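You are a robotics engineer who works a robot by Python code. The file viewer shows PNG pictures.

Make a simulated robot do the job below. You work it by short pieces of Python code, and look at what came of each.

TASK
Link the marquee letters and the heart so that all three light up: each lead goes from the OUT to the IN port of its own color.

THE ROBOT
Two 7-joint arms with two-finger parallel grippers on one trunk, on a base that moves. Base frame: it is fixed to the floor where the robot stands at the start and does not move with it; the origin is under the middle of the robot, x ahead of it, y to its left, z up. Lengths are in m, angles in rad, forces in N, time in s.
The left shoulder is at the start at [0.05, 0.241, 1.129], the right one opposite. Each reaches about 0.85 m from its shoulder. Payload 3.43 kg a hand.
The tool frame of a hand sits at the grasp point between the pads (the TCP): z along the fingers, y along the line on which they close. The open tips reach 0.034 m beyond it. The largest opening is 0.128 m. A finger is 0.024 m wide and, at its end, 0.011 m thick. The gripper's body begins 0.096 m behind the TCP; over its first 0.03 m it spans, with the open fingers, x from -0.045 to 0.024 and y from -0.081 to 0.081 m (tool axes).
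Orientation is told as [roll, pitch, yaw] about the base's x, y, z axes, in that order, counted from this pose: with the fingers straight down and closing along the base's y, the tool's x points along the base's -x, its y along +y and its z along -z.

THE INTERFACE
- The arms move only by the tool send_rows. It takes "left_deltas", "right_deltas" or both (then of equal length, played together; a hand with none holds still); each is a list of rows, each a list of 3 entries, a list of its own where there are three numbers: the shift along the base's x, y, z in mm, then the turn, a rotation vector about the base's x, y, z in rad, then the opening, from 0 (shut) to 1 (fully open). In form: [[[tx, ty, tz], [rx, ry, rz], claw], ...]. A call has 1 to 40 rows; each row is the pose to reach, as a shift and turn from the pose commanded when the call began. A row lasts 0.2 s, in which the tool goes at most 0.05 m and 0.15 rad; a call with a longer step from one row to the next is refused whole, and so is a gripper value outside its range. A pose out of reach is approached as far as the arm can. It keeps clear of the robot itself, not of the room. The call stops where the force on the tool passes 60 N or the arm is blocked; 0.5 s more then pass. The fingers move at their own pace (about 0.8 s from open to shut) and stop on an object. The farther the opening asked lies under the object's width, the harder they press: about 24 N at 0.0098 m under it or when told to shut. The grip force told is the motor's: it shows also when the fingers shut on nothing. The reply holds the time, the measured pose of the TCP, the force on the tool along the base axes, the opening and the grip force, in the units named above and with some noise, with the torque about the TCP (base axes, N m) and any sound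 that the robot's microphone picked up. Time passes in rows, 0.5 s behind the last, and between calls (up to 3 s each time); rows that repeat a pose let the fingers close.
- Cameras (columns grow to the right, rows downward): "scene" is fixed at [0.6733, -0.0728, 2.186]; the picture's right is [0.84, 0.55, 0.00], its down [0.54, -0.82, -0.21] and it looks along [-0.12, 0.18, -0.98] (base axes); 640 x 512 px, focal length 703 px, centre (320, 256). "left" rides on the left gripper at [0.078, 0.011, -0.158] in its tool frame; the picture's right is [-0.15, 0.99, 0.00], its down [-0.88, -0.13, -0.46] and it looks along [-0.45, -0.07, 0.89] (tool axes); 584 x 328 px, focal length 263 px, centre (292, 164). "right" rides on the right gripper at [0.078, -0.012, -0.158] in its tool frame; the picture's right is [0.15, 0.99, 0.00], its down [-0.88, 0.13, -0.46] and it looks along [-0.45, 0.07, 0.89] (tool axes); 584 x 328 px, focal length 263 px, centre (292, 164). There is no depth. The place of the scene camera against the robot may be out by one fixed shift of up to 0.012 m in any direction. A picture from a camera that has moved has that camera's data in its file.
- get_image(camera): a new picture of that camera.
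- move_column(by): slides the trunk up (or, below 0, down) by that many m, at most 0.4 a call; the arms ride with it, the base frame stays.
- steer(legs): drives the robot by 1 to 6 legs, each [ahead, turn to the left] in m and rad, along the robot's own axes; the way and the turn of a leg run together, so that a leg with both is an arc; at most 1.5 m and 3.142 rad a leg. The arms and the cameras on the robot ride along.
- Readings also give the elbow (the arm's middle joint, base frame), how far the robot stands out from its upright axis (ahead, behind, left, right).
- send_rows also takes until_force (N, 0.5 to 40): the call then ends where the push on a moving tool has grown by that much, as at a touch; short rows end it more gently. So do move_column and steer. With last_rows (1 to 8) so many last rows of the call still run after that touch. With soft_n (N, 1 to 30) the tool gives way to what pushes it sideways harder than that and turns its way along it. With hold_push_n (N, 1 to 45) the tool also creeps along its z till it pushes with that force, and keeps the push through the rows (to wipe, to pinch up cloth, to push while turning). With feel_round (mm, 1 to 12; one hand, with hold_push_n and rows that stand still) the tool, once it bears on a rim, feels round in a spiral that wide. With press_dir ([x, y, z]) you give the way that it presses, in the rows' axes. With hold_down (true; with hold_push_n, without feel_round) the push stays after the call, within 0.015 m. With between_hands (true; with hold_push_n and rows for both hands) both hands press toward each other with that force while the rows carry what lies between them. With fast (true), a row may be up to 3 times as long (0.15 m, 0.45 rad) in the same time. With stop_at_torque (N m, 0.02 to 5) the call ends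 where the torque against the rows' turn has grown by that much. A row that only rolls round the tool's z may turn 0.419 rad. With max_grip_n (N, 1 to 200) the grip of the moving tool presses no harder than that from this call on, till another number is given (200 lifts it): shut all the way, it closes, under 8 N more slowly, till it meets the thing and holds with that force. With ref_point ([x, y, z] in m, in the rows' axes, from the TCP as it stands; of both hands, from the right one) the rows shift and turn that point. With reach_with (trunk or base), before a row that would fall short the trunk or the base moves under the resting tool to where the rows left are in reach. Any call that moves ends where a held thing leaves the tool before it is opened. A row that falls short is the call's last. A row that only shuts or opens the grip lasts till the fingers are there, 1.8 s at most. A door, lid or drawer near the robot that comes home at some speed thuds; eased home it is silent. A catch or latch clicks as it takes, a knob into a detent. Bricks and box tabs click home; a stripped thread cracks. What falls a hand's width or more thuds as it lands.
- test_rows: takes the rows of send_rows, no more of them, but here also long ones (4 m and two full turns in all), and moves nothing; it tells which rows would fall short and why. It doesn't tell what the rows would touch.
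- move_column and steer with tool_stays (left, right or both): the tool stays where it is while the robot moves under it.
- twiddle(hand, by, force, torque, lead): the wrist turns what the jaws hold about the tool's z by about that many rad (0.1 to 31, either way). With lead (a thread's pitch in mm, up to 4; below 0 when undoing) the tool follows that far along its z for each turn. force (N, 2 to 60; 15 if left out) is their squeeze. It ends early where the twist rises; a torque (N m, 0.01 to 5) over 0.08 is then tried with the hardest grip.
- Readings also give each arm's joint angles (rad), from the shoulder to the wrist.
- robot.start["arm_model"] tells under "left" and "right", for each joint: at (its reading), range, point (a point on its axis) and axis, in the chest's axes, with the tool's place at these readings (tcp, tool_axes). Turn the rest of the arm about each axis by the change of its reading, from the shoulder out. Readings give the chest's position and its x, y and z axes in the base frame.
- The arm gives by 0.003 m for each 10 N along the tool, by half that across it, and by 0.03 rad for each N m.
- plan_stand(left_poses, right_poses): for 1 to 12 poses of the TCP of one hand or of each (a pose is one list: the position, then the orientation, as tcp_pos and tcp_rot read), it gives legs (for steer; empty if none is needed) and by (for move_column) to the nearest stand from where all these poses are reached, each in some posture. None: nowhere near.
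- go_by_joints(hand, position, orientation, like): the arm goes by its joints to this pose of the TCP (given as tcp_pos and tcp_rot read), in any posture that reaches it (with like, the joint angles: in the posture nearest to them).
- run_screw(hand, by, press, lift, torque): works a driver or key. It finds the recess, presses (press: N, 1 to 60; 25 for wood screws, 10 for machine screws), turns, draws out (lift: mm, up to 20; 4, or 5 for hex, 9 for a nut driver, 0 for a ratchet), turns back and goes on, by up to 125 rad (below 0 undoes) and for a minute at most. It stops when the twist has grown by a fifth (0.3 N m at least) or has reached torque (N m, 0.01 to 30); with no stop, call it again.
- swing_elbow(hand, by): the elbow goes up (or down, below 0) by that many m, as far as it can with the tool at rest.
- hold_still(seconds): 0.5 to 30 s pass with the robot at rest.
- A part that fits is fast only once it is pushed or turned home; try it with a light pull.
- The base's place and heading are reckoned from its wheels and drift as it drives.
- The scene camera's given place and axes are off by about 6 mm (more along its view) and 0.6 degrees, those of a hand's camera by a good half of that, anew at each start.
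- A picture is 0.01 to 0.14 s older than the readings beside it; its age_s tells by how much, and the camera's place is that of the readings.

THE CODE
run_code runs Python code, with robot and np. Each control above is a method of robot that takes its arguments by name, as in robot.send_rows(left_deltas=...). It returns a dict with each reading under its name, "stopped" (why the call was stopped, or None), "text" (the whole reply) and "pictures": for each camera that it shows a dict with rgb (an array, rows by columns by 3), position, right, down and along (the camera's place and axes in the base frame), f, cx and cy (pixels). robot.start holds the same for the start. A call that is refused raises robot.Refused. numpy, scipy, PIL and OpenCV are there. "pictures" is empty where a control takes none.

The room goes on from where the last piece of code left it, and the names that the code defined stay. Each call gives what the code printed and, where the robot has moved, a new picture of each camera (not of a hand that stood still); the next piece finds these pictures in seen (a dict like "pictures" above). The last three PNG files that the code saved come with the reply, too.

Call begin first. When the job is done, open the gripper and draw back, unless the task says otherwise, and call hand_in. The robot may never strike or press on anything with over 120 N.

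Request:
begin()

```text
The code runs in /workdir/runs/start0.
time: 0.0
left_tcp_pos: [0.1903, 0.2381, 1.2166]
left_tcp_rot: [-0.001, -0.002, 0.0]
left_ft_force: [0.6, -0.5, 0.1]
left_torque: [0.0, 0.01, 0.01]
left_finger_gap: 0.128
left_grasp_force: 0.1
left_joint angles: [0.264, 2.347, 0.737, 2.04, -0.358, 1.852, -2.257]
left_elbow: [0.0047, 0.4552, 1.3507]
right_tcp_pos: [0.304, -0.0049, 1.1357]
right_tcp_rot: [-0.002, 0.0, -0.001]
right_ft_force: [0.0, -0.1, -0.2]
right_torque: [0.0, 0.0, 0.01]
right_finger_gap: 0.1277
right_grasp_force: 0.1
right_joint angles: [1.979, 0.19, -1.18, 1.738, -1.065, 1.927, -1.419]
right_elbow: [0.3293, -0.2804, 1.2591]
trunk travel left (down, up): [-0.3, 0.101]
robot x, y, heading: [-0.0001, 0.0006, 0.001]
stands out: [0.393, 0.28, 0.526, 0.34]
chest position: [0.0012, -0.001, 1.1291]
chest axes: [[1.0, 0.0, 0.0], [0.0, 1.0, 0.0], [0.0, 0.0, 1.0]]
at 0 s; pictures: scene, right, left
```

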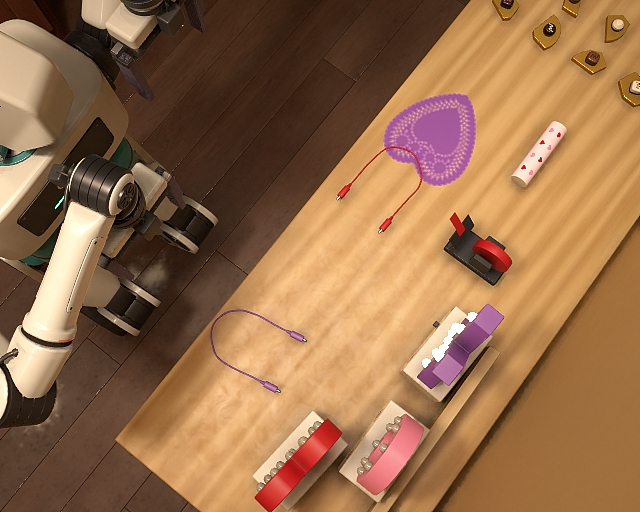

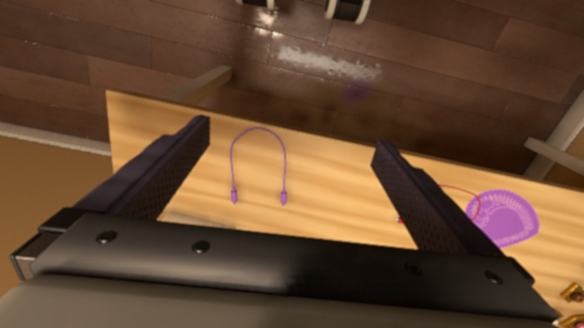

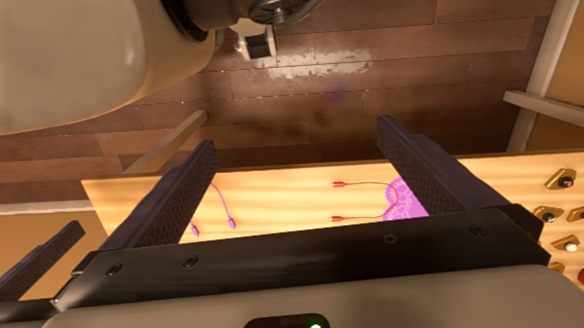

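```python
from PIL import Image
import cv2, json
st=robot.start
for k,v in st.items():
    if k not in('pictures','text'): print(k,v)
for k,p in st['pictures'].items():
    print(k,{a:b for a,b in p.items() if a!='rgb'})
im=st['pictures']['scene']['rgb']
Image.fromarray(im[280:512,190:530]).resize((1360,928),Image.BICUBIC).save('a.png')
Image.fromarray(im[80:300,310:590]).resize((1120,880),Image.BICUBIC).save('b.png')
```

```text
stopped None
time 0.0
left_tcp_pos [0.1903, 0.2381, 1.2166]
left_tcp_rot [-0.001, -0.002, 0.0]
left_ft_force [0.6, -0.5, 0.1]
left_torque [0.0, 0.01, 0.01]
left_finger_gap 0.128
left_grasp_force 0.1
left_joint angles [0.264, 2.347, 0.737, 2.04, -0.358, 1.852, -2.257]
left_elbow [0.0047, 0.4552, 1.3507]
right_tcp_pos [0.304, -0.0049, 1.1357]
right_tcp_rot [-0.002, 0.0, -0.001]
right_ft_force [0.0, -0.1, -0.2]
right_torque [0.0, 0.0, 0.01]
right_finger_gap 0.1277
right_grasp_force 0.1
right_joint angles [1.979, 0.19, -1.18, 1.738, -1.065, 1.927, -1.419]
right_elbow [0.3293, -0.2804, 1.2591]
trunk travel left (down, up) [-0.3, 0.101]
robot x, y, heading [-0.0001, 0.0006, 0.001]
stands out [0.393, 0.28, 0.526, 0.34]
chest position [0.0012, -0.001, 1.1291]
chest axes [[1.0, 0.0, 0.0], [0.0, 1.0, 0.0], [0.0, 0.0, 1.0]]
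arm_model {'left': {'at': [0.2632, 2.34677, 0.7367, 2.04081, -0.35727, 1.8511, -2.25689], 'range': [[-1.15192, 2.96706], [-0.40143, 2.56563], [-2.56563, 2.56563], [0.03491, 2.51327], [-2.86234, 2.86234], [-2.00713, 2.00713], [-3.00197, 3.00197]], 'point': [[0.05, 0.1767, 0.0], [0.05, 0.2411, 0.0], [0.033, 0.3075, 0.0629], [0.0053, 0.453, 0.2228], [0.0659, 0.3902, 0.2675], [0.1901, 0.2386, 0.3243], [0.1902, 0.2386, 0.2693]], 'axis': [[0.0, -1.0, 0.0], [0.9655, 0.0, 0.2602], [0.1823, -0.7137, -0.6763], [0.7862, 0.5188, -0.3356], [-0.609, 0.7427, -0.2784], [0.7733, 0.6341, 0.0002], [-0.0013, 0.0013, 1.0]], 'slides': [False, False, False, False, False, False, False], 'tcp': [0.1904, 0.2383, 0.0883], 'tool_axes': [[-1.0, -0.0008, -0.0013], [-0.0008, 1.0, -0.0013], [0.0013, -0.0013, -1.0]]}, 'right': {'at': [1.97868, 0.19024, -1.18019, 1.73905, -1.065, 1.92597, -1.41895], 'range': [[-1.15192, 2.96706], [-0.40143, 2.56563], [-2.56563, 2.56563], [0.03491, 2.51327], [-2.86234, 2.86234], [-2.00713, 2.00713], [-3.00197, 3.00197]], 'point': [[0.05, -0.1768, 0.0], [0.05, -0.2412, 0.0], [0.1338, -0.2587, 0.0362], [0.3296, -0.2816, 0.1292], [0.3338, -0.1933, 0.1716], [0.3049, -0.0042, 0.2426], [0.3049, -0.0042, 0.1876]], 'axis': [[0.0, -1.0, 0.0], [0.3967, 0.0, -0.9179], [0.9014, -0.189, 0.3896], [-0.4329, -0.3739, 0.8202], [-0.1417, 0.9268, 0.3477], [-0.9885, -0.1511, 0.0], [0.0, 0.0, -1.0]], 'slides': [False, False, False, False, False, False, False], 'tcp': [0.3049, -0.0042, 0.0066], 'tool_axes': [[-1.0, 0.0001, 0.0], [0.0001, 1.0, 0.0], [0.0, 0.0, -1.0]]}}
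scene {'position': array([ 0.6733, -0.0728,  2.186 ]), 'right': array([0.8356, 0.5493, 0.    ]), 'down': array([ 0.5371, -0.817 , -0.2096]), 'along': array([-0.1151,  0.1751, -0.9778]), 'f': 703.4, 'cx': 320.0, 'cy': 256.0, 'age_s': 0.021}
right {'position': array([ 0.2277, -0.0152,  1.2945]), 'right': array([-1.453e-01,  9.893e-01,  7.000e-04]), 'down': array([0.881, 0.129, 0.455]), 'along': array([ 0.4501,  0.0667, -0.8905]), 'f': 262.6, 'cx': 292.0, 'cy': 164.0, 'age_s': 0.02}
left {'position': array([0.1134, 0.2498, 1.3736]), 'right': array([ 1.463e-01,  9.892e-01, -7.000e-04]), 'down': array([ 0.8801, -0.1299,  0.4566]), 'along': array([ 0.4516, -0.0674, -0.8897]), 'f': 262.6, 'cx': 292.0, 'cy': 164.0, 'age_s': 0.034}
at 0 s; pictures: a.png, b.png
```

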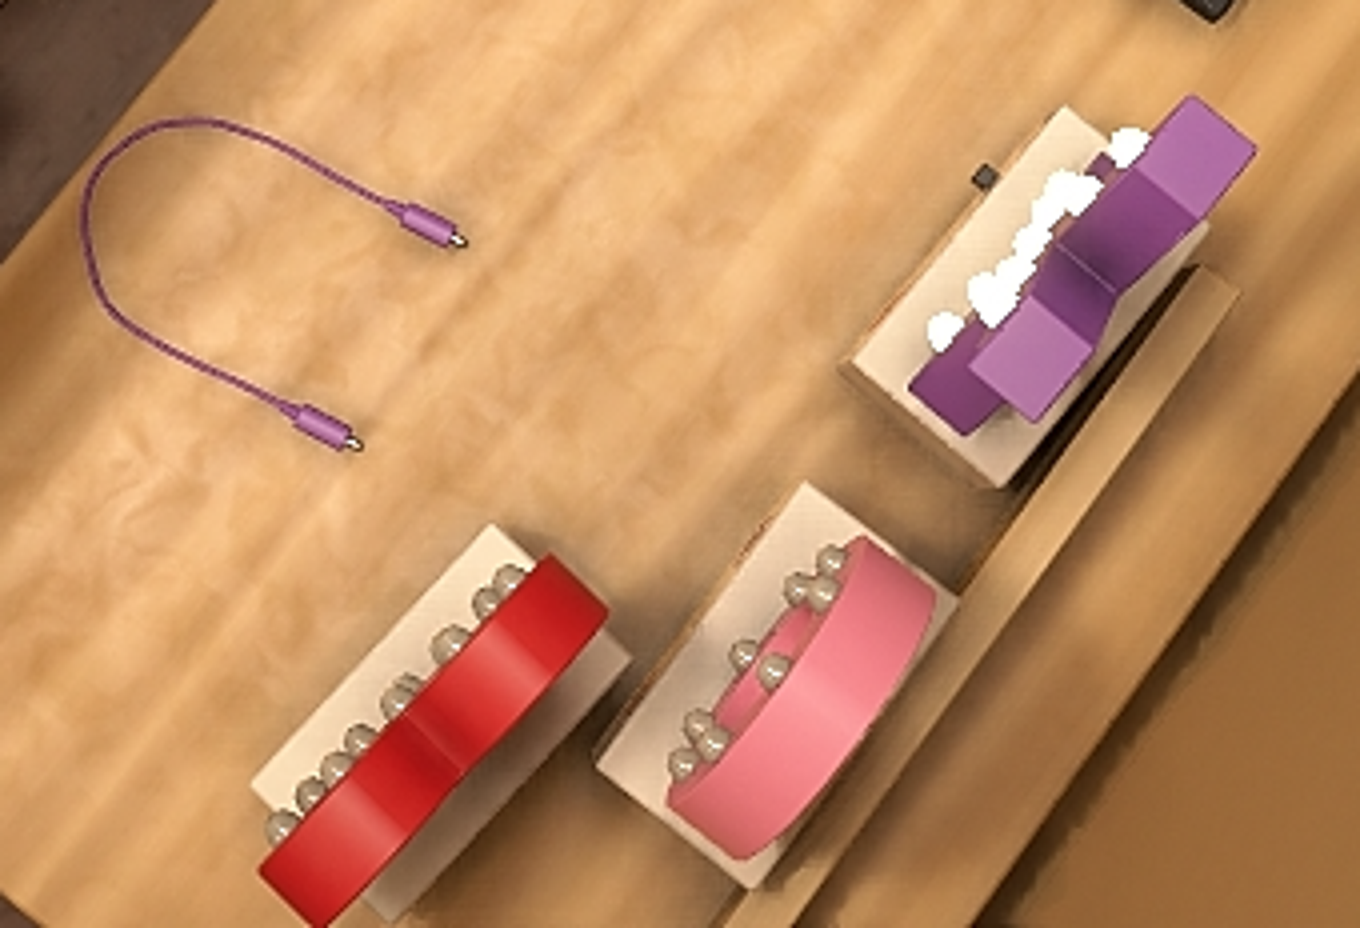

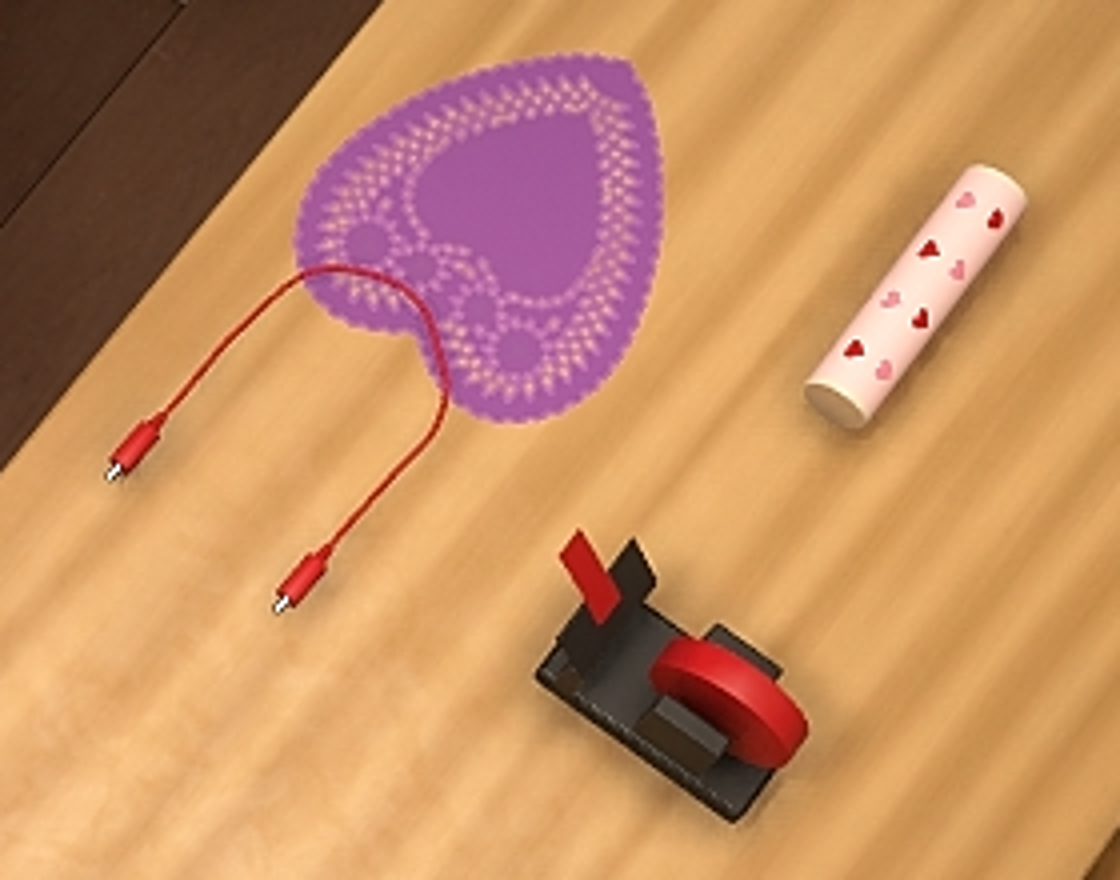

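```python
from scipy.spatial.transform import Rotation as Rot
np.set_printoptions(precision=4,suppress=True,linewidth=160)
def ray(p,u,v):
    d=p['along']+p['right']*(u-p['cx'])/p['f']+p['down']*(v-p['cy'])/p['f']
    return np.array(p['position']),d/np.linalg.norm(d)
def onz(p,u,v,z):
    o,d=ray(p,u,v); return o+d*(z-o[2])/d[2]
def proj(p,X):
    d=np.array(X)-p['position']; z=d@p['along']
    return np.array([p['cx']+p['f']*(d@p['right'])/z,p['cy']+p['f']*(d@p['down'])/z])
def tri(obs):
    A=np.zeros((3,3));b=np.zeros(3)
    for p,u,v in obs:
        o,d=ray(p,u,v);M=np.eye(3)-np.outer(d,d);A+=M;b+=M@o
    X=np.linalg.solve(A,b)
    return X,[proj(p,X)-[u,v] for p,u,v in obs]
P0=st['pictures'];S0=P0['scene']
print(tri([(S0,297,336),(P0['right'],283.5,198),(P0['left'],231.5,223)]))
print(tri([(S0,271,386.5),(P0['right'],234.5,195),(P0['left'],195,230)]))
print(tri([(S0,344,191),(P0['left'],339,184)]))
print(tri([(S0,385,225),(P0['left'],337,218)]))
print(tri([(S0,116,439),(P0['left'],81,180),(P0['right'],106,90)]))
```

```text
(array([0.561 , 0.0152, 0.8043]), [array([-0.2174,  0.2751]), array([ 0.1406, -0.7519]), array([0.2452, 0.6201])])
(array([ 0.5725, -0.0941,  0.8006]), [array([-0.5299,  0.4176]), array([ 0.2936, -0.3349]), array([0.2995, 0.3665])])
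(array([0.4768, 0.3161, 0.8031]), [array([ 0.0918, -0.0391]), array([-0.1082, -0.0312])])
(array([0.5855, 0.3028, 0.8016]), [array([ 0.4239, -0.397 ]), array([-0.4621, -0.1052])])
(array([ 0.3776, -0.3414,  0.7909]), [array([-1.4321,  0.8041]), array([-0.5015,  0.7729]), array([2.7537, 0.0671])])
at 0 s; pictures: none, as the robot has not moved
```

```python
def rect(p,z,x0,x1,y0,y1,s=1500,grid=0.05):
    # image: up = +x, left = +y
    H=int((x1-x0)*s);W=int((y1-y0)*s)
    xs=x1-np.arange(H)/s; ys=y1-np.arange(W)/s
    X,Y=np.meshgrid(xs,ys,indexing='ij')
    d=np.stack([X,Y,np.full_like(X,z)],-1)-p['position']
    zz=d@p['along'];u=p['cx']+p['f']*(d@p['right'])/zz;v=p['cy']+p['f']*(d@p['down'])/zz
    u[zz<=0]=-10
    out=cv2.remap(np.ascontiguousarray(p['rgb']),u.astype(np.float32),v.astype(np.float32),cv2.INTER_CUBIC)
    if grid:
        o2=out.copy()
        for x in np.arange(np.ceil(x0/grid)*grid,x1,grid):
            r=int(round((x1-x)*s));cv2.line(o2,(0,r),(W,r),(0,255,255),1);cv2.putText(out,'%.3f'%x,(2,r-2),0,0.45,(0,0,255),1);cv2.putText(o2,'%.3f'%x,(2,r-2),0,0.45,(0,0,255),1)
        for y in np.arange(np.ceil(y0/grid)*grid,y1,grid):
            c=int(round((y1-y)*s));cv2.line(o2,(c,0),(c,H),(0,255,255),1);cv2.putText(out,'%.3f'%y,(c+2,12),0,0.45,(0,0,255),1);cv2.putText(o2,'%.3f'%y,(c+2,12),0,0.45,(0,0,255),1)
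        out=(0.7*out+0.3*o2).astype(np.uint8)
    return out
Image.fromarray(rect(S0,0.797,0.3,1.05,-0.4,0.55)).save('a.png')
for nm,pts in dict(X=[(852,362),(1064,107),(1001,487),(1208,228)],O=[(596,762),(806,482),(958,598),(751,888)],H=[(252,785),(492,523),(632,657),(390,920)]).items():
    print(nm,[onz(S0,190+u/4-0.375,280+v/4-0.375,0.85) for u,v in pts])
```

```text
X [array([0.766 , 0.0686, 0.85  ]), array([0.787 , 0.2266, 0.85  ]), array([0.8543, 0.0579, 0.85  ]), array([0.8738, 0.2146, 0.85  ])]
O [array([ 0.7638, -0.1486,  0.85  ]), array([0.7773, 0.01  , 0.85  ]), array([0.8637, 0.0041, 0.85  ]), array([ 0.852 , -0.1559,  0.85  ])]
H [array([ 0.6384, -0.243 ,  0.85  ]), array([ 0.6655, -0.0858,  0.85  ]), array([ 0.7524, -0.1006,  0.85  ]), array([ 0.7234, -0.2569,  0.85  ])]
at 0 s; pictures: a.png
```

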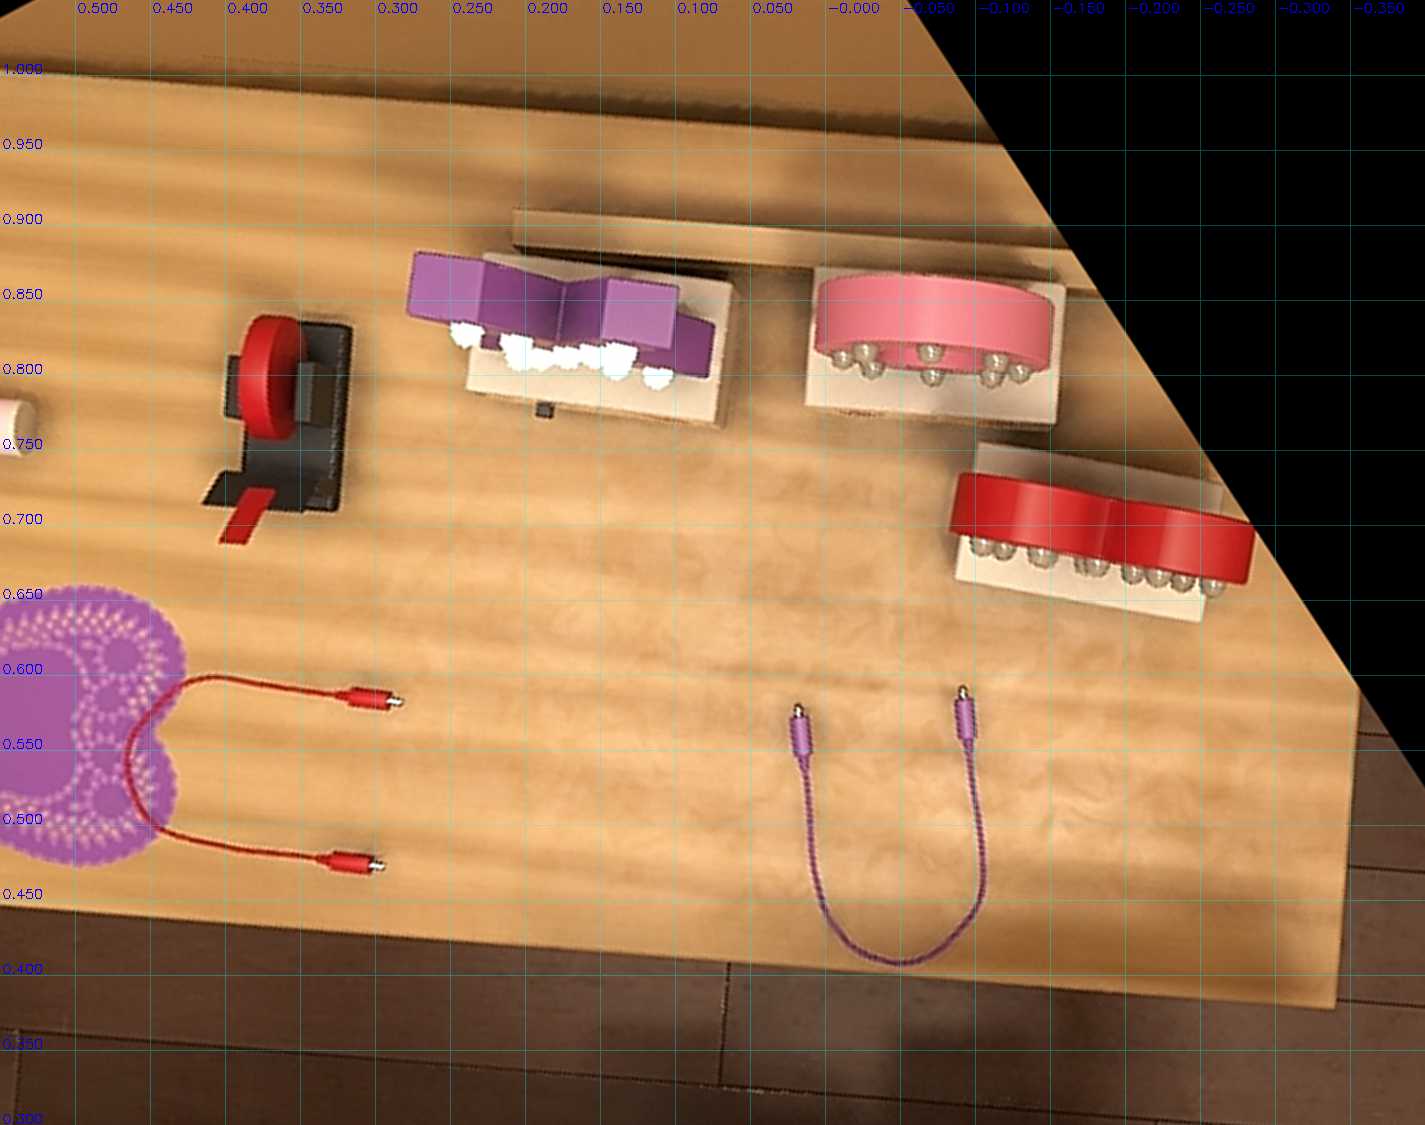

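```python
R0=np.diag([-1.,1,-1])
def RM(rpy): return Rot.from_euler('xyz',rpy).as_matrix()@R0
def RPY(R): return Rot.from_matrix(R@R0.T).as_euler('xyz')
state={k:v for k,v in st.items() if k!='pictures'}
claw={'left':1.0,'right':1.0}
def upd(r):
    for k,v in r.items():
        if k not in('pictures',): state[k]=v
    return r
def pose(h): return np.array(state[h+'_tcp_pos']),RM(state[h+'_tcp_rot'])
def brief(h,r=None):
    r=r or state
    print(h,'t',r['time'],'pos',r[h+'_tcp_pos'],'rot',r[h+'_tcp_rot'],'F',r[h+'_ft_force'],'T',r[h+'_torque'],'gap',r[h+'_finger_gap'],'gf',r[h+'_grasp_force'],'stop',r['stopped'])
    for l in r['text'].split('\n'):
        if any(w in l.lower() for w in('sound','heard','short','click','thud','microphone')): print('   >>',l)
def mkrows(h,wps,step=0.03,astep=0.1,c=None,hold=0):
    p0,Ra=pose(h);rows=[];pp,Rp=p0,Ra
    c=claw[h] if c is None else c
    for p,R in wps:
        p=pp if p is None else np.array(p,float)
        R=Rp if R is None else (RM(R) if np.ndim(R)==1 else R)
        rv=Rot.from_matrix(R@Rp.T).as_rotvec()
        n=max(1,int(np.ceil(max(np.linalg.norm(p-pp)/step,np.linalg.norm(rv)/astep))))
        for i in range(1,n+1):
            t=i/n
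            Ri=Rot.from_rotvec(rv*t).as_matrix()@Rp
            rows.append([((pp+(p-pp)*t-p0)*1000).tolist(),Rot.from_matrix(Ri@Ra.T).as_rotvec().tolist(),c])
        pp,Rp=p,R
    rows+= [rows[-1]]*hold
    return rows
def go(h,p=None,R=None,c=None,step=0.03,astep=0.1,hold=0,via=(),quiet=False,**kw):
    if c is not None: claw[h]=c
    rows=mkrows(h,list(via)+[(p,R)],step,astep,None,hold)
    r=upd(robot.send_rows(**{h+'_deltas':rows},**kw))
    if not quiet: brief(h,r)
    return r
def test(h,wps,step=0.04,astep=0.14):
    r=robot.test_rows(**{h+'_deltas':mkrows(h,wps,step,astep)}); print(r['text']); return r
def rel(h,d=(0,0,0),rv=(0,0,0),c=None,step=0.03,astep=0.1,hold=0,quiet=False,**kw):
    if c is not None: claw[h]=c
    d=np.array(d,float);rv=np.array(rv,float)
    n=max(1,int(np.ceil(max(np.linalg.norm(d)/step,np.linalg.norm(rv)/astep)-1e-9)))
    rows=[[(d*1000*i/n).tolist(),(rv*i/n).tolist(),claw[h]] for i in range(1,n+1)]
    rows+=[rows[-1]]*hold
    r=upd(robot.send_rows(**{h+'_deltas':rows},**kw))
    if not quiet: brief(h,r)
    return r
def img(cam):
    r=robot.get_image(camera=cam)
    return r['pictures'][cam]
test('right',[([0.48,-0.05,0.95],[0,-0.7,0])])
test('left',[([0.35,0.24,1.15],[0,0,0]),([0.55,0.2,0.95],[0,-0.7,0])])
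print(robot.plan_stand(right_poses=[[0.75,-0.12,0.84,0,-0.6,0],[0.57,-0.09,0.82,0,-0.6,0],[0.76,0.1,0.84,0,-0.6,0]])['text'])
```

```text
every row is in reach
every row is in reach
legs: [[0.0, 0.785], [0.2121, 0.0], [0.0, -0.785]]
by: 0.0
at 0 s; pictures: scene
```

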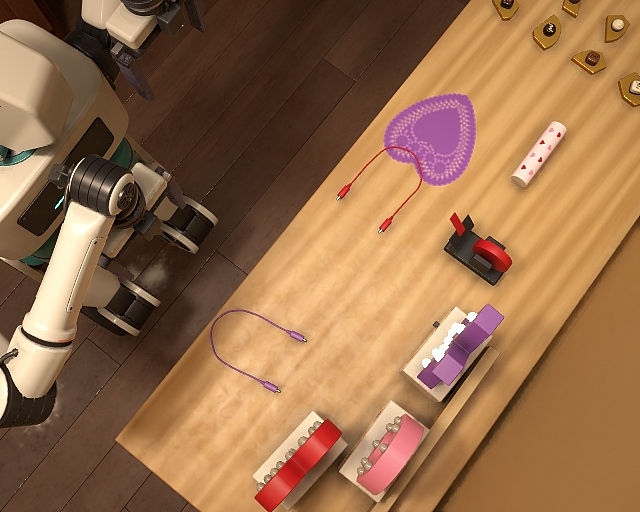

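```python
r=go('right',[0.52,-0.06,0.93],[0,-0.8,0],via=[([0.42,-0.06,1.05],[0,-0.4,0])])
def big(p,fn,s=2.5,box=None,flip=True):
    a=p['rgb']
    if box: a=a[box[1]:box[3],box[0]:box[2]]
    a=cv2.resize(np.ascontiguousarray(a),None,fx=s,fy=s,interpolation=cv2.INTER_CUBIC)
    if flip:a=a[::-1,::-1]
    Image.fromarray(a).save(fn)
A1=img('right');big(A1,'a.png')
print(state['text'])
```

```text
right t 2.9 pos [0.5211, -0.0609, 0.9285] rot [0.0, -0.803, -0.001] F [-0.4, -0.8, 0.1] T [0.0, 0.01, 0.0] gap 0.1277 gf 0.1 stop None
time: 2.9
left_tcp_pos: [0.1902, 0.2381, 1.2167]
left_tcp_rot: [-0.001, -0.002, 0.0]
left_ft_force: [-0.1, -0.9, 0.5]
left_torque: [0.03, 0.0, -0.07]
left_finger_gap: 0.128
left_grasp_force: 0.1
left_joint angles: [0.264, 2.347, 0.737, 2.04, -0.358, 1.852, -2.257]
left_elbow: [0.0071, 0.4544, 1.3499]
right_tcp_pos: [0.5211, -0.0609, 0.9285]
right_tcp_rot: [0.0, -0.803, -0.001]
right_ft_force: [-0.4, -0.8, 0.1]
right_torque: [0.0, 0.01, 0.0]
right_finger_gap: 0.1277
right_grasp_force: 0.1
right_joint angles: [1.773, 0.408, -1.901, 2.04, -2.335, 1.377, -1.335]
right_elbow: [0.336, -0.3455, 1.1801]
right joints allow a turn about the tool's z of: [5.061, -2.269]
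trunk travel left (down, up): [-0.3, 0.101]
robot x, y, heading: [-0.0001, 0.0006, 0.001]
stands out: [0.554, 0.28, 0.526, 0.41]
chest position: [0.0011, -0.001, 1.1288]
chest axes: [[1.0, 0.0, 0.0001], [0.0, 1.0, 0.0], [-0.0001, 0.0, 1.0]]
at 3 s; pictures: scene, right, a.png
```

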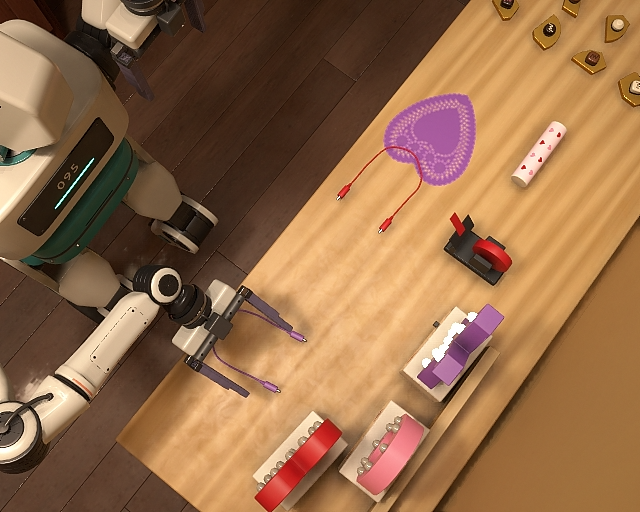

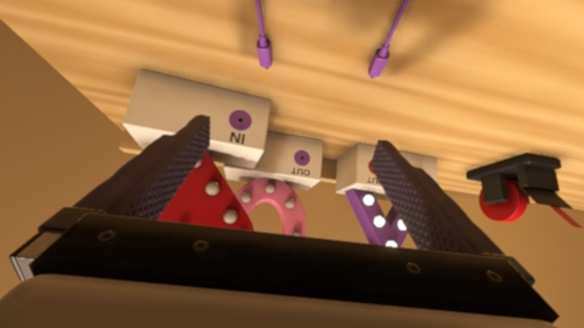

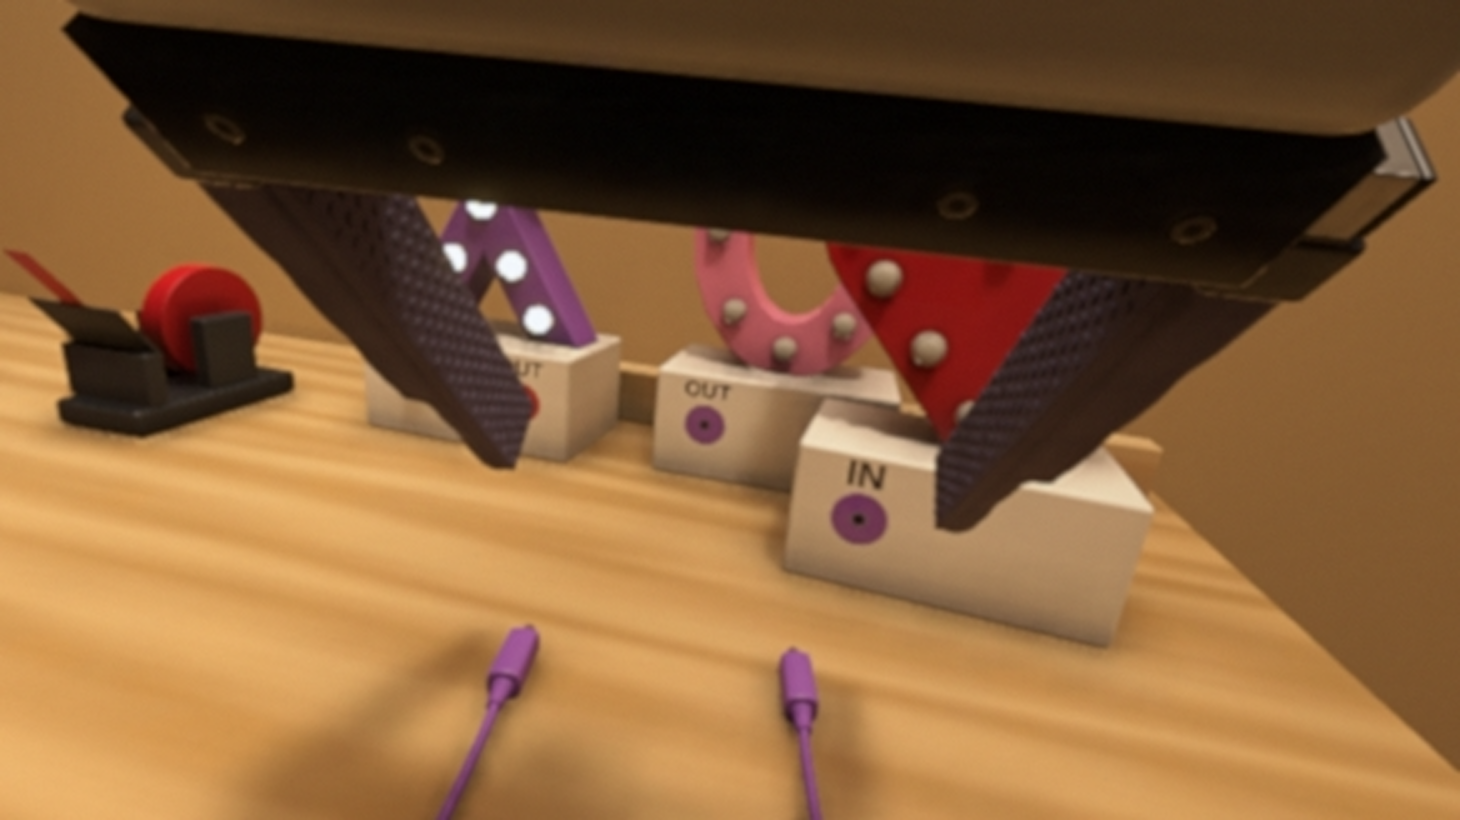

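```python
r=go('right',[0.52,-0.17,1.02],[0,-1.1,0])
A2=img('right');big(A2,'a.png')
r=go('right',[0.56,0.04,0.96],[0,-0.8,0],via=[([0.52,-0.05,1.0],[0,-0.9,0])])
A3=img('right');big(A3,'b.png')
```

```text
right t 4.4 pos [0.5186, -0.1686, 1.0192] rot [0.003, -1.094, 0.0] F [-0.2, -0.6, 0.3] T [-0.01, -0.02, -0.02] gap 0.1277 gf 0.0 stop None
right t 6.8 pos [0.5585, 0.0399, 0.9643] rot [-0.001, -0.801, 0.0] F [-0.8, 0.4, -0.4] T [-0.02, 0.01, 0.0] gap 0.1277 gf 0.0 stop None
at 7 s; pictures: scene, right, a.png, b.png
```

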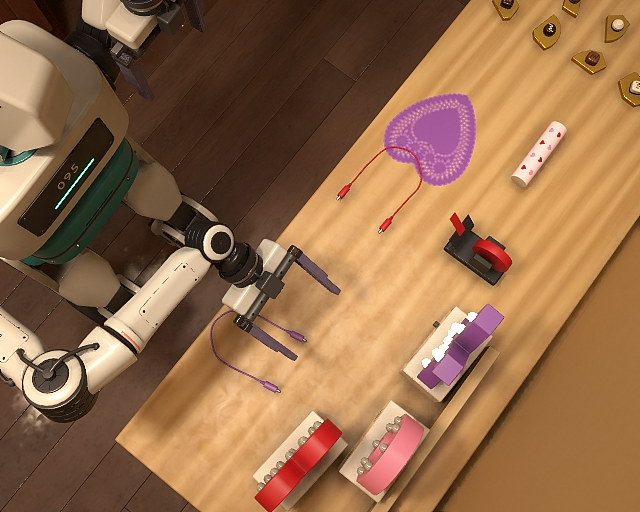

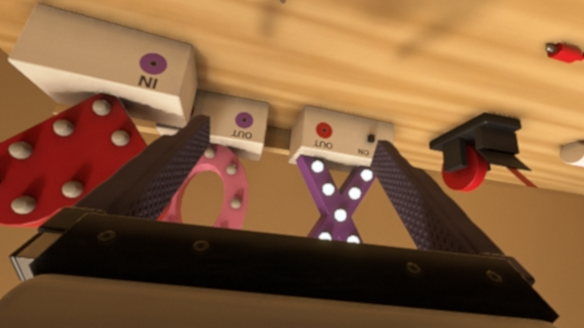

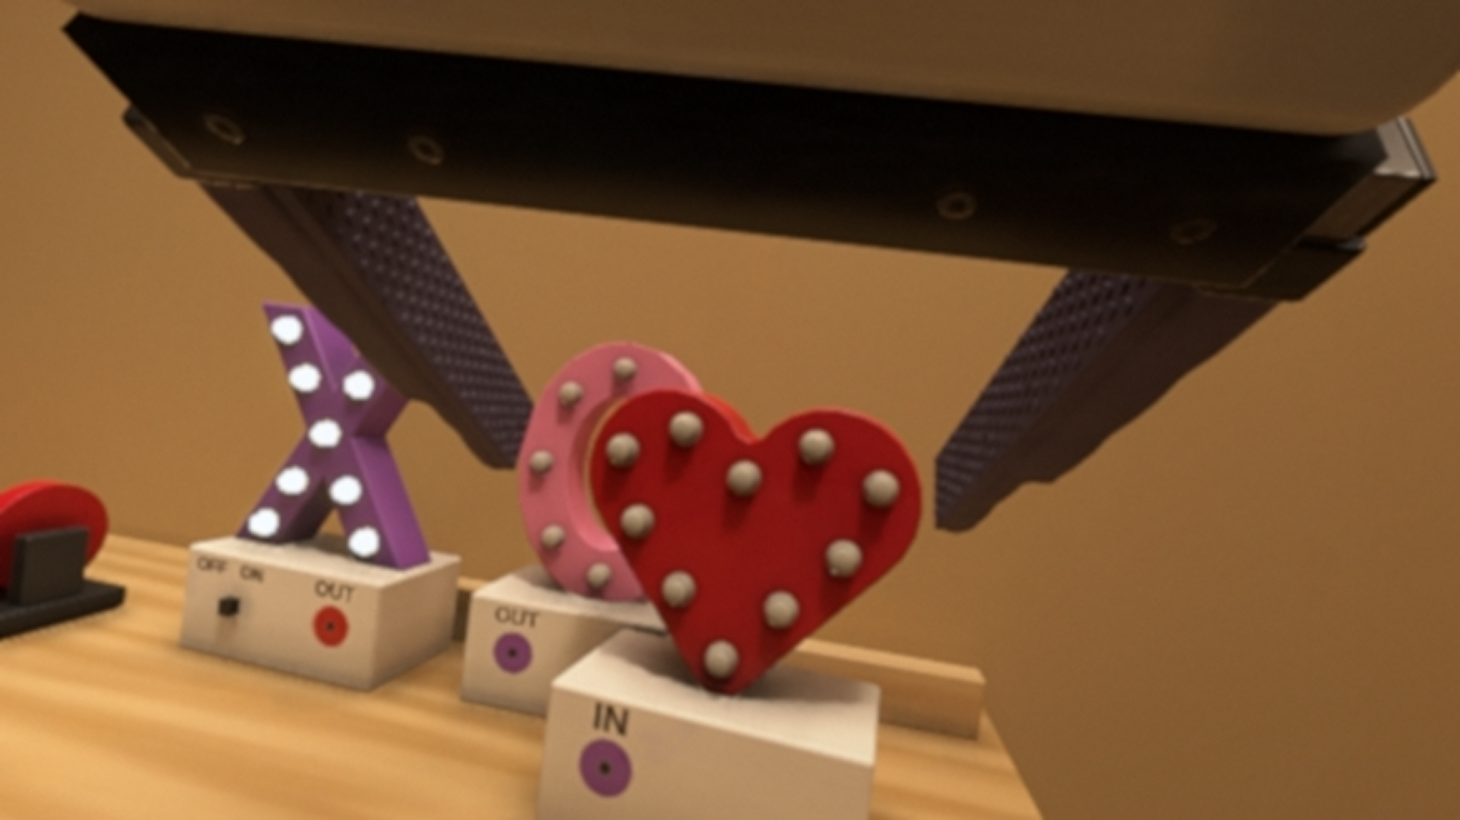

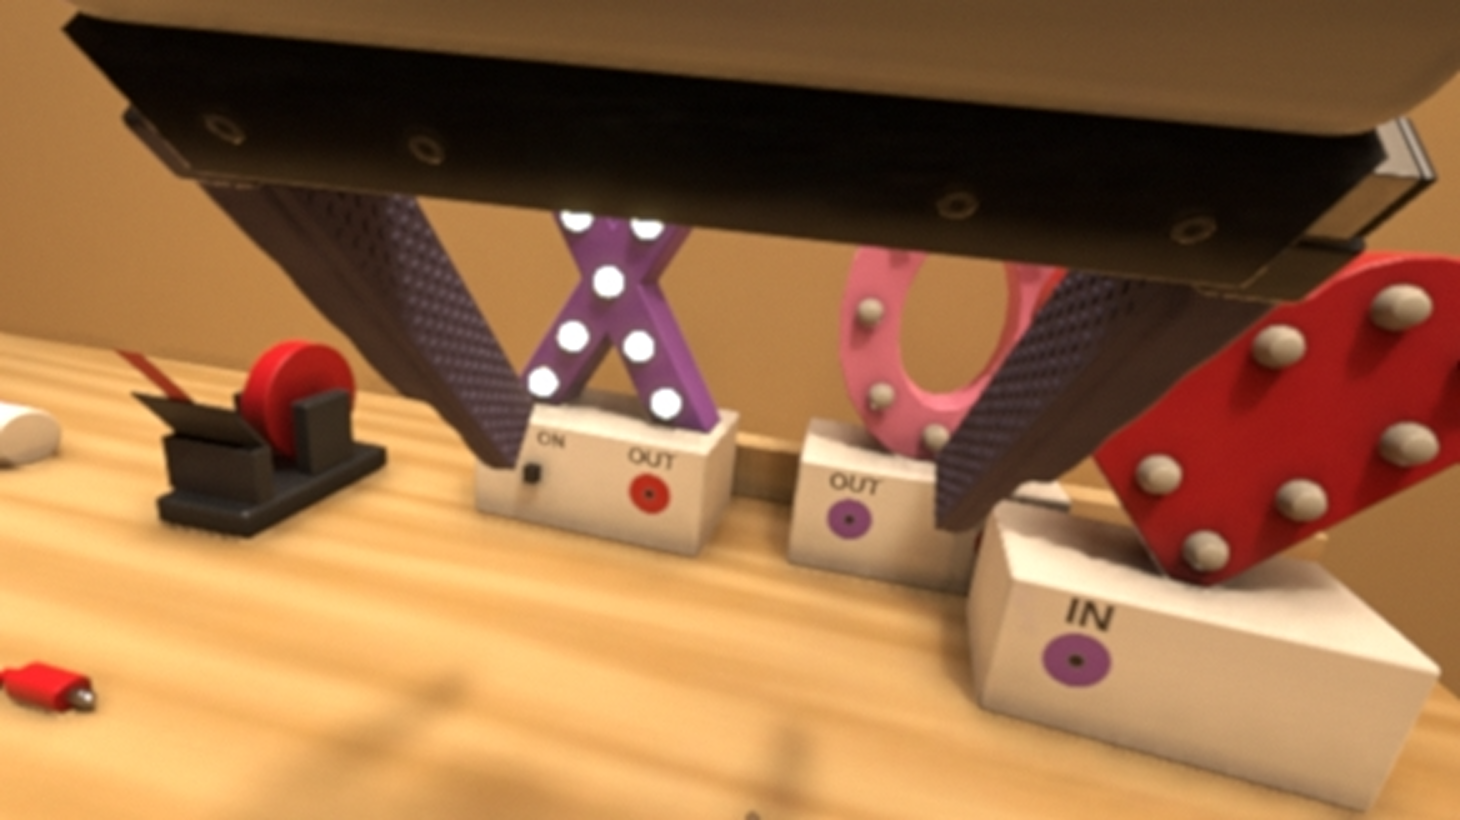

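```python
def fl(p,U,V): return (p,(1459-U+0.5)/2.5-0.5,(819-V+0.5)/2.5-0.5)
def sc(U,V): return (S0,190+U/4-0.375,280+V/4-0.375)
def T(n,*o):
    X,e=tri(o);print(n,X,np.round(np.array(e).ravel(),1));return X
T('Hin',fl(A1,859,519),fl(A2,605,768),fl(A3,1076,660))
T('Oout',fl(A1,704,425),fl(A2,512,652),fl(A3,849,519))
T('Xout',fl(A2,330,626),fl(A3,649,494))
T('H FL top',fl(A1,802,443),fl(A2,553,685),fl(A3,1011,580),sc(492,523))
T('H FR top',fl(A1,1152,512),fl(A2,872,765),fl(A3,1439,670),sc(252,785))
T('H BL top',fl(A1,822,402),fl(A2,625,631),fl(A3,997,507),sc(632,657))
T('H BR top',fl(A2,880,686),sc(390,920))
T('H FL bot',fl(A1,785,568),fl(A3,982,706))
T('H FR bot',fl(A1,1108,645),fl(A3,1367,808))
T('O FL top',fl(A1,659,367),fl(A2,474,595),fl(A3,801,461),sc(806,482))
T('O FL bot',fl(A1,654,468),fl(A2,462,697),fl(A3,789,561))
T('X FR top',fl(A1,572,362),fl(A2,381,589),fl(A3,706,451),sc(852,362))
T('X FR bot',fl(A1,566,460),fl(A2,370,688),fl(A3,695,554))
T('rail end top front',fl(A1,1160,452),fl(A2,984,683),fl(A3,1327,538))
T('heart bulb bottom',fl(A2,720,660),fl(A3,1206,551))
T('heart bulb L1',fl(A1,929,349),fl(A2,678,588),fl(A3,1159,474))
T('heart bulb L2',fl(A1,884,278),fl(A2,637,521))
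T('heart bulb R2',fl(A2,843,557),fl(A3,1408,444))
T('heart bulb C',fl(A2,744,478),fl(A3,1279,346))
T('heart bulb TR',fl(A2,815,446),fl(A3,1400,307))
T('heart notch front',fl(A2,752,443),sc(405,712))
T('X top left front',fl(A2,264,305),sc(1131,168))
```

```text
Hin [ 0.6543 -0.1217  0.841 ] [-0.6 -0.3  0.1  0.8  0.4 -0.5]
Oout [ 0.7671 -0.0285  0.8408] [-0.6  0.1  0.1  0.4  0.4 -0.4]
Xout [0.7649 0.097  0.8397] [-0.2  0.4  0.1 -0.4]
H FL top [ 0.6649 -0.088   0.8717] [ 0.3 -1.   0.2  0.8  1.7  1.  -1.1  0.9]
H FR top [ 0.6366 -0.2433  0.8731] [ 0.6  0.2  0.5  1.2  4.3  0.  -2.1  0.8]
H BL top [ 0.7501 -0.1037  0.8714] [-1.4 -0.4  1.2 -0.2  3.   1.3 -1.5  1.4]
H BR top [ 0.722  -0.2573  0.8735] [ 2.6  0.2 -1.4  1.6]
H FL bot [ 0.6575 -0.0888  0.8067] [-0.2  0.3  0.2 -0.3]
H FR bot [ 0.6321 -0.2411  0.8063] [-0.2  0.4  0.3 -0.4]
O FL top [0.7756 0.0066 0.8724] [-0.4 -1.   0.5  1.   1.   0.3 -0.5  1. ]
O FL bot [0.7729 0.0039 0.8025] [-0.6  0.1  0.1  0.3  0.4 -0.4]
X FR top [0.7648 0.0646 0.8721] [ 0.6 -0.3 -0.5  1.7  0.7 -1.4 -0.3  0.9]
X FR bot [0.7653 0.0646 0.8023] [-0.5 -0.1  0.1  0.4  0.3 -0.3]
rail end top front [ 0.8327 -0.3573  0.845 ] [-1.1  0.3  0.3  0.4  0.9 -0.6]
heart bulb bottom [ 0.6691 -0.17    0.8955] [-0.1  0.6  0.1 -0.6]
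heart bulb L1 [ 0.6746 -0.1434  0.9264] [-0.6 -0.   0.2  0.5  0.6 -0.5]
heart bulb L2 [ 0.6818 -0.1167  0.956 ] [-0.1 -0.6  0.1  0.5]
heart bulb R2 [ 0.6598 -0.2225  0.9571] [-0.1  0.3  0.1 -0.4]
heart bulb C [ 0.6697 -0.1701  0.9876] [-0.1  0.6  0.2 -0.8]
heart bulb TR [ 0.6631 -0.2025  1.0083] [-0.1  0.5  0.2 -0.7]
heart notch front [ 0.6782 -0.1688  1.004 ] [ 2.1  0.1 -0.9  1.5]
X top left front [0.7982 0.1848 1.0488] [-7.7 -1.8 -1.  -7.2]
at 7 s; pictures: none, as the robot has not moved
```

```python
T('leg foot',(P0['right'],228,73),(P0['left'],203,116))
print(onz(P0['right'],228,73,0),onz(P0['left'],203,116,0))
print('wheel',onz(S0,212,222,0.08),onz(S0,156,302,0.08),onz(S0,135,335,0.08),onz(S0,190,198,0.08),onz(P0['right'],345,22,0.08),onz(P0['right'],255,8,0.08))
for z in(0.7,0.8,0.9,1.0,1.1): print(z,onz(S0,112,213,z),onz(S0,98,195,z))
s=seen['scene'];Image.fromarray(s['rgb'][20:360,0:260]).resize((780,1020),Image.BICUBIC).save('a.png')
big(P0['right'],'b.png');big(P0['left'],'c.png')
def Rside(t,yaw,cam=1):
    # fingers point left (+y) and down by tilt t from vertical; closing along x
    z=np.array([0,np.sin(t),-np.cos(t)]); y=np.array([1.,0,0])*cam; x=np.cross(y,z)
    return Rot.from_euler('z',yaw).as_matrix()@np.stack([x,y,z],1)
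for cam in(1,-1):
    R=Rside(0.8,-0.17,cam);print(cam,R[:,0],RPY(R))
    print(robot.plan_stand(right_poses=[[0.68,-0.25,0.87]+list(RPY(R)),[0.775,-0.335,0.87]+list(RPY(Rside(0.8,-0.07,cam)))])['text'])
```

```text
leg foot [ 0.4512 -0.2843  0.0039] [ 0.1  0.4 -0.2 -0.3]
[ 0.4502 -0.2858  0.    ] [ 0.4539 -0.2852  0.    ]
wheel [0.0871 0.2107 0.08  ] [ 0.0896 -0.0864  0.08  ] [ 0.0959 -0.2014  0.08  ] [-0.0148  0.2362  0.08  ] [0.1683 0.1949 0.08  ] [ 0.1725 -0.1714  0.08  ]
0.7 [0.065  0.0236 0.7   ] [0.0146 0.0396 0.7   ]
0.8 [0.1059 0.0171 0.8   ] [0.0589 0.032  0.8   ]
0.9 [0.1469 0.0106 0.9   ] [0.1032 0.0245 0.9   ]
1.0 [0.1878 0.0042 1.    ] [0.1475 0.0169 1.    ]
1.1 [ 0.2287 -0.0023  1.1   ] [0.1919 0.0093 1.1   ]
1 [0.1179 0.6867 0.7174] [ 0.      0.8    -1.7408]
legs: [[0.225, 0.0], [0.0, 0.262]]
by: 0.0
-1 [-0.1179 -0.6867 -0.7174] [-0.     -0.8     1.4008]
legs: [[0.225, 0.0], [0.0, 0.262]]
by: 0.0
at 7 s; pictures: scene, a.png, b.png, c.png
```

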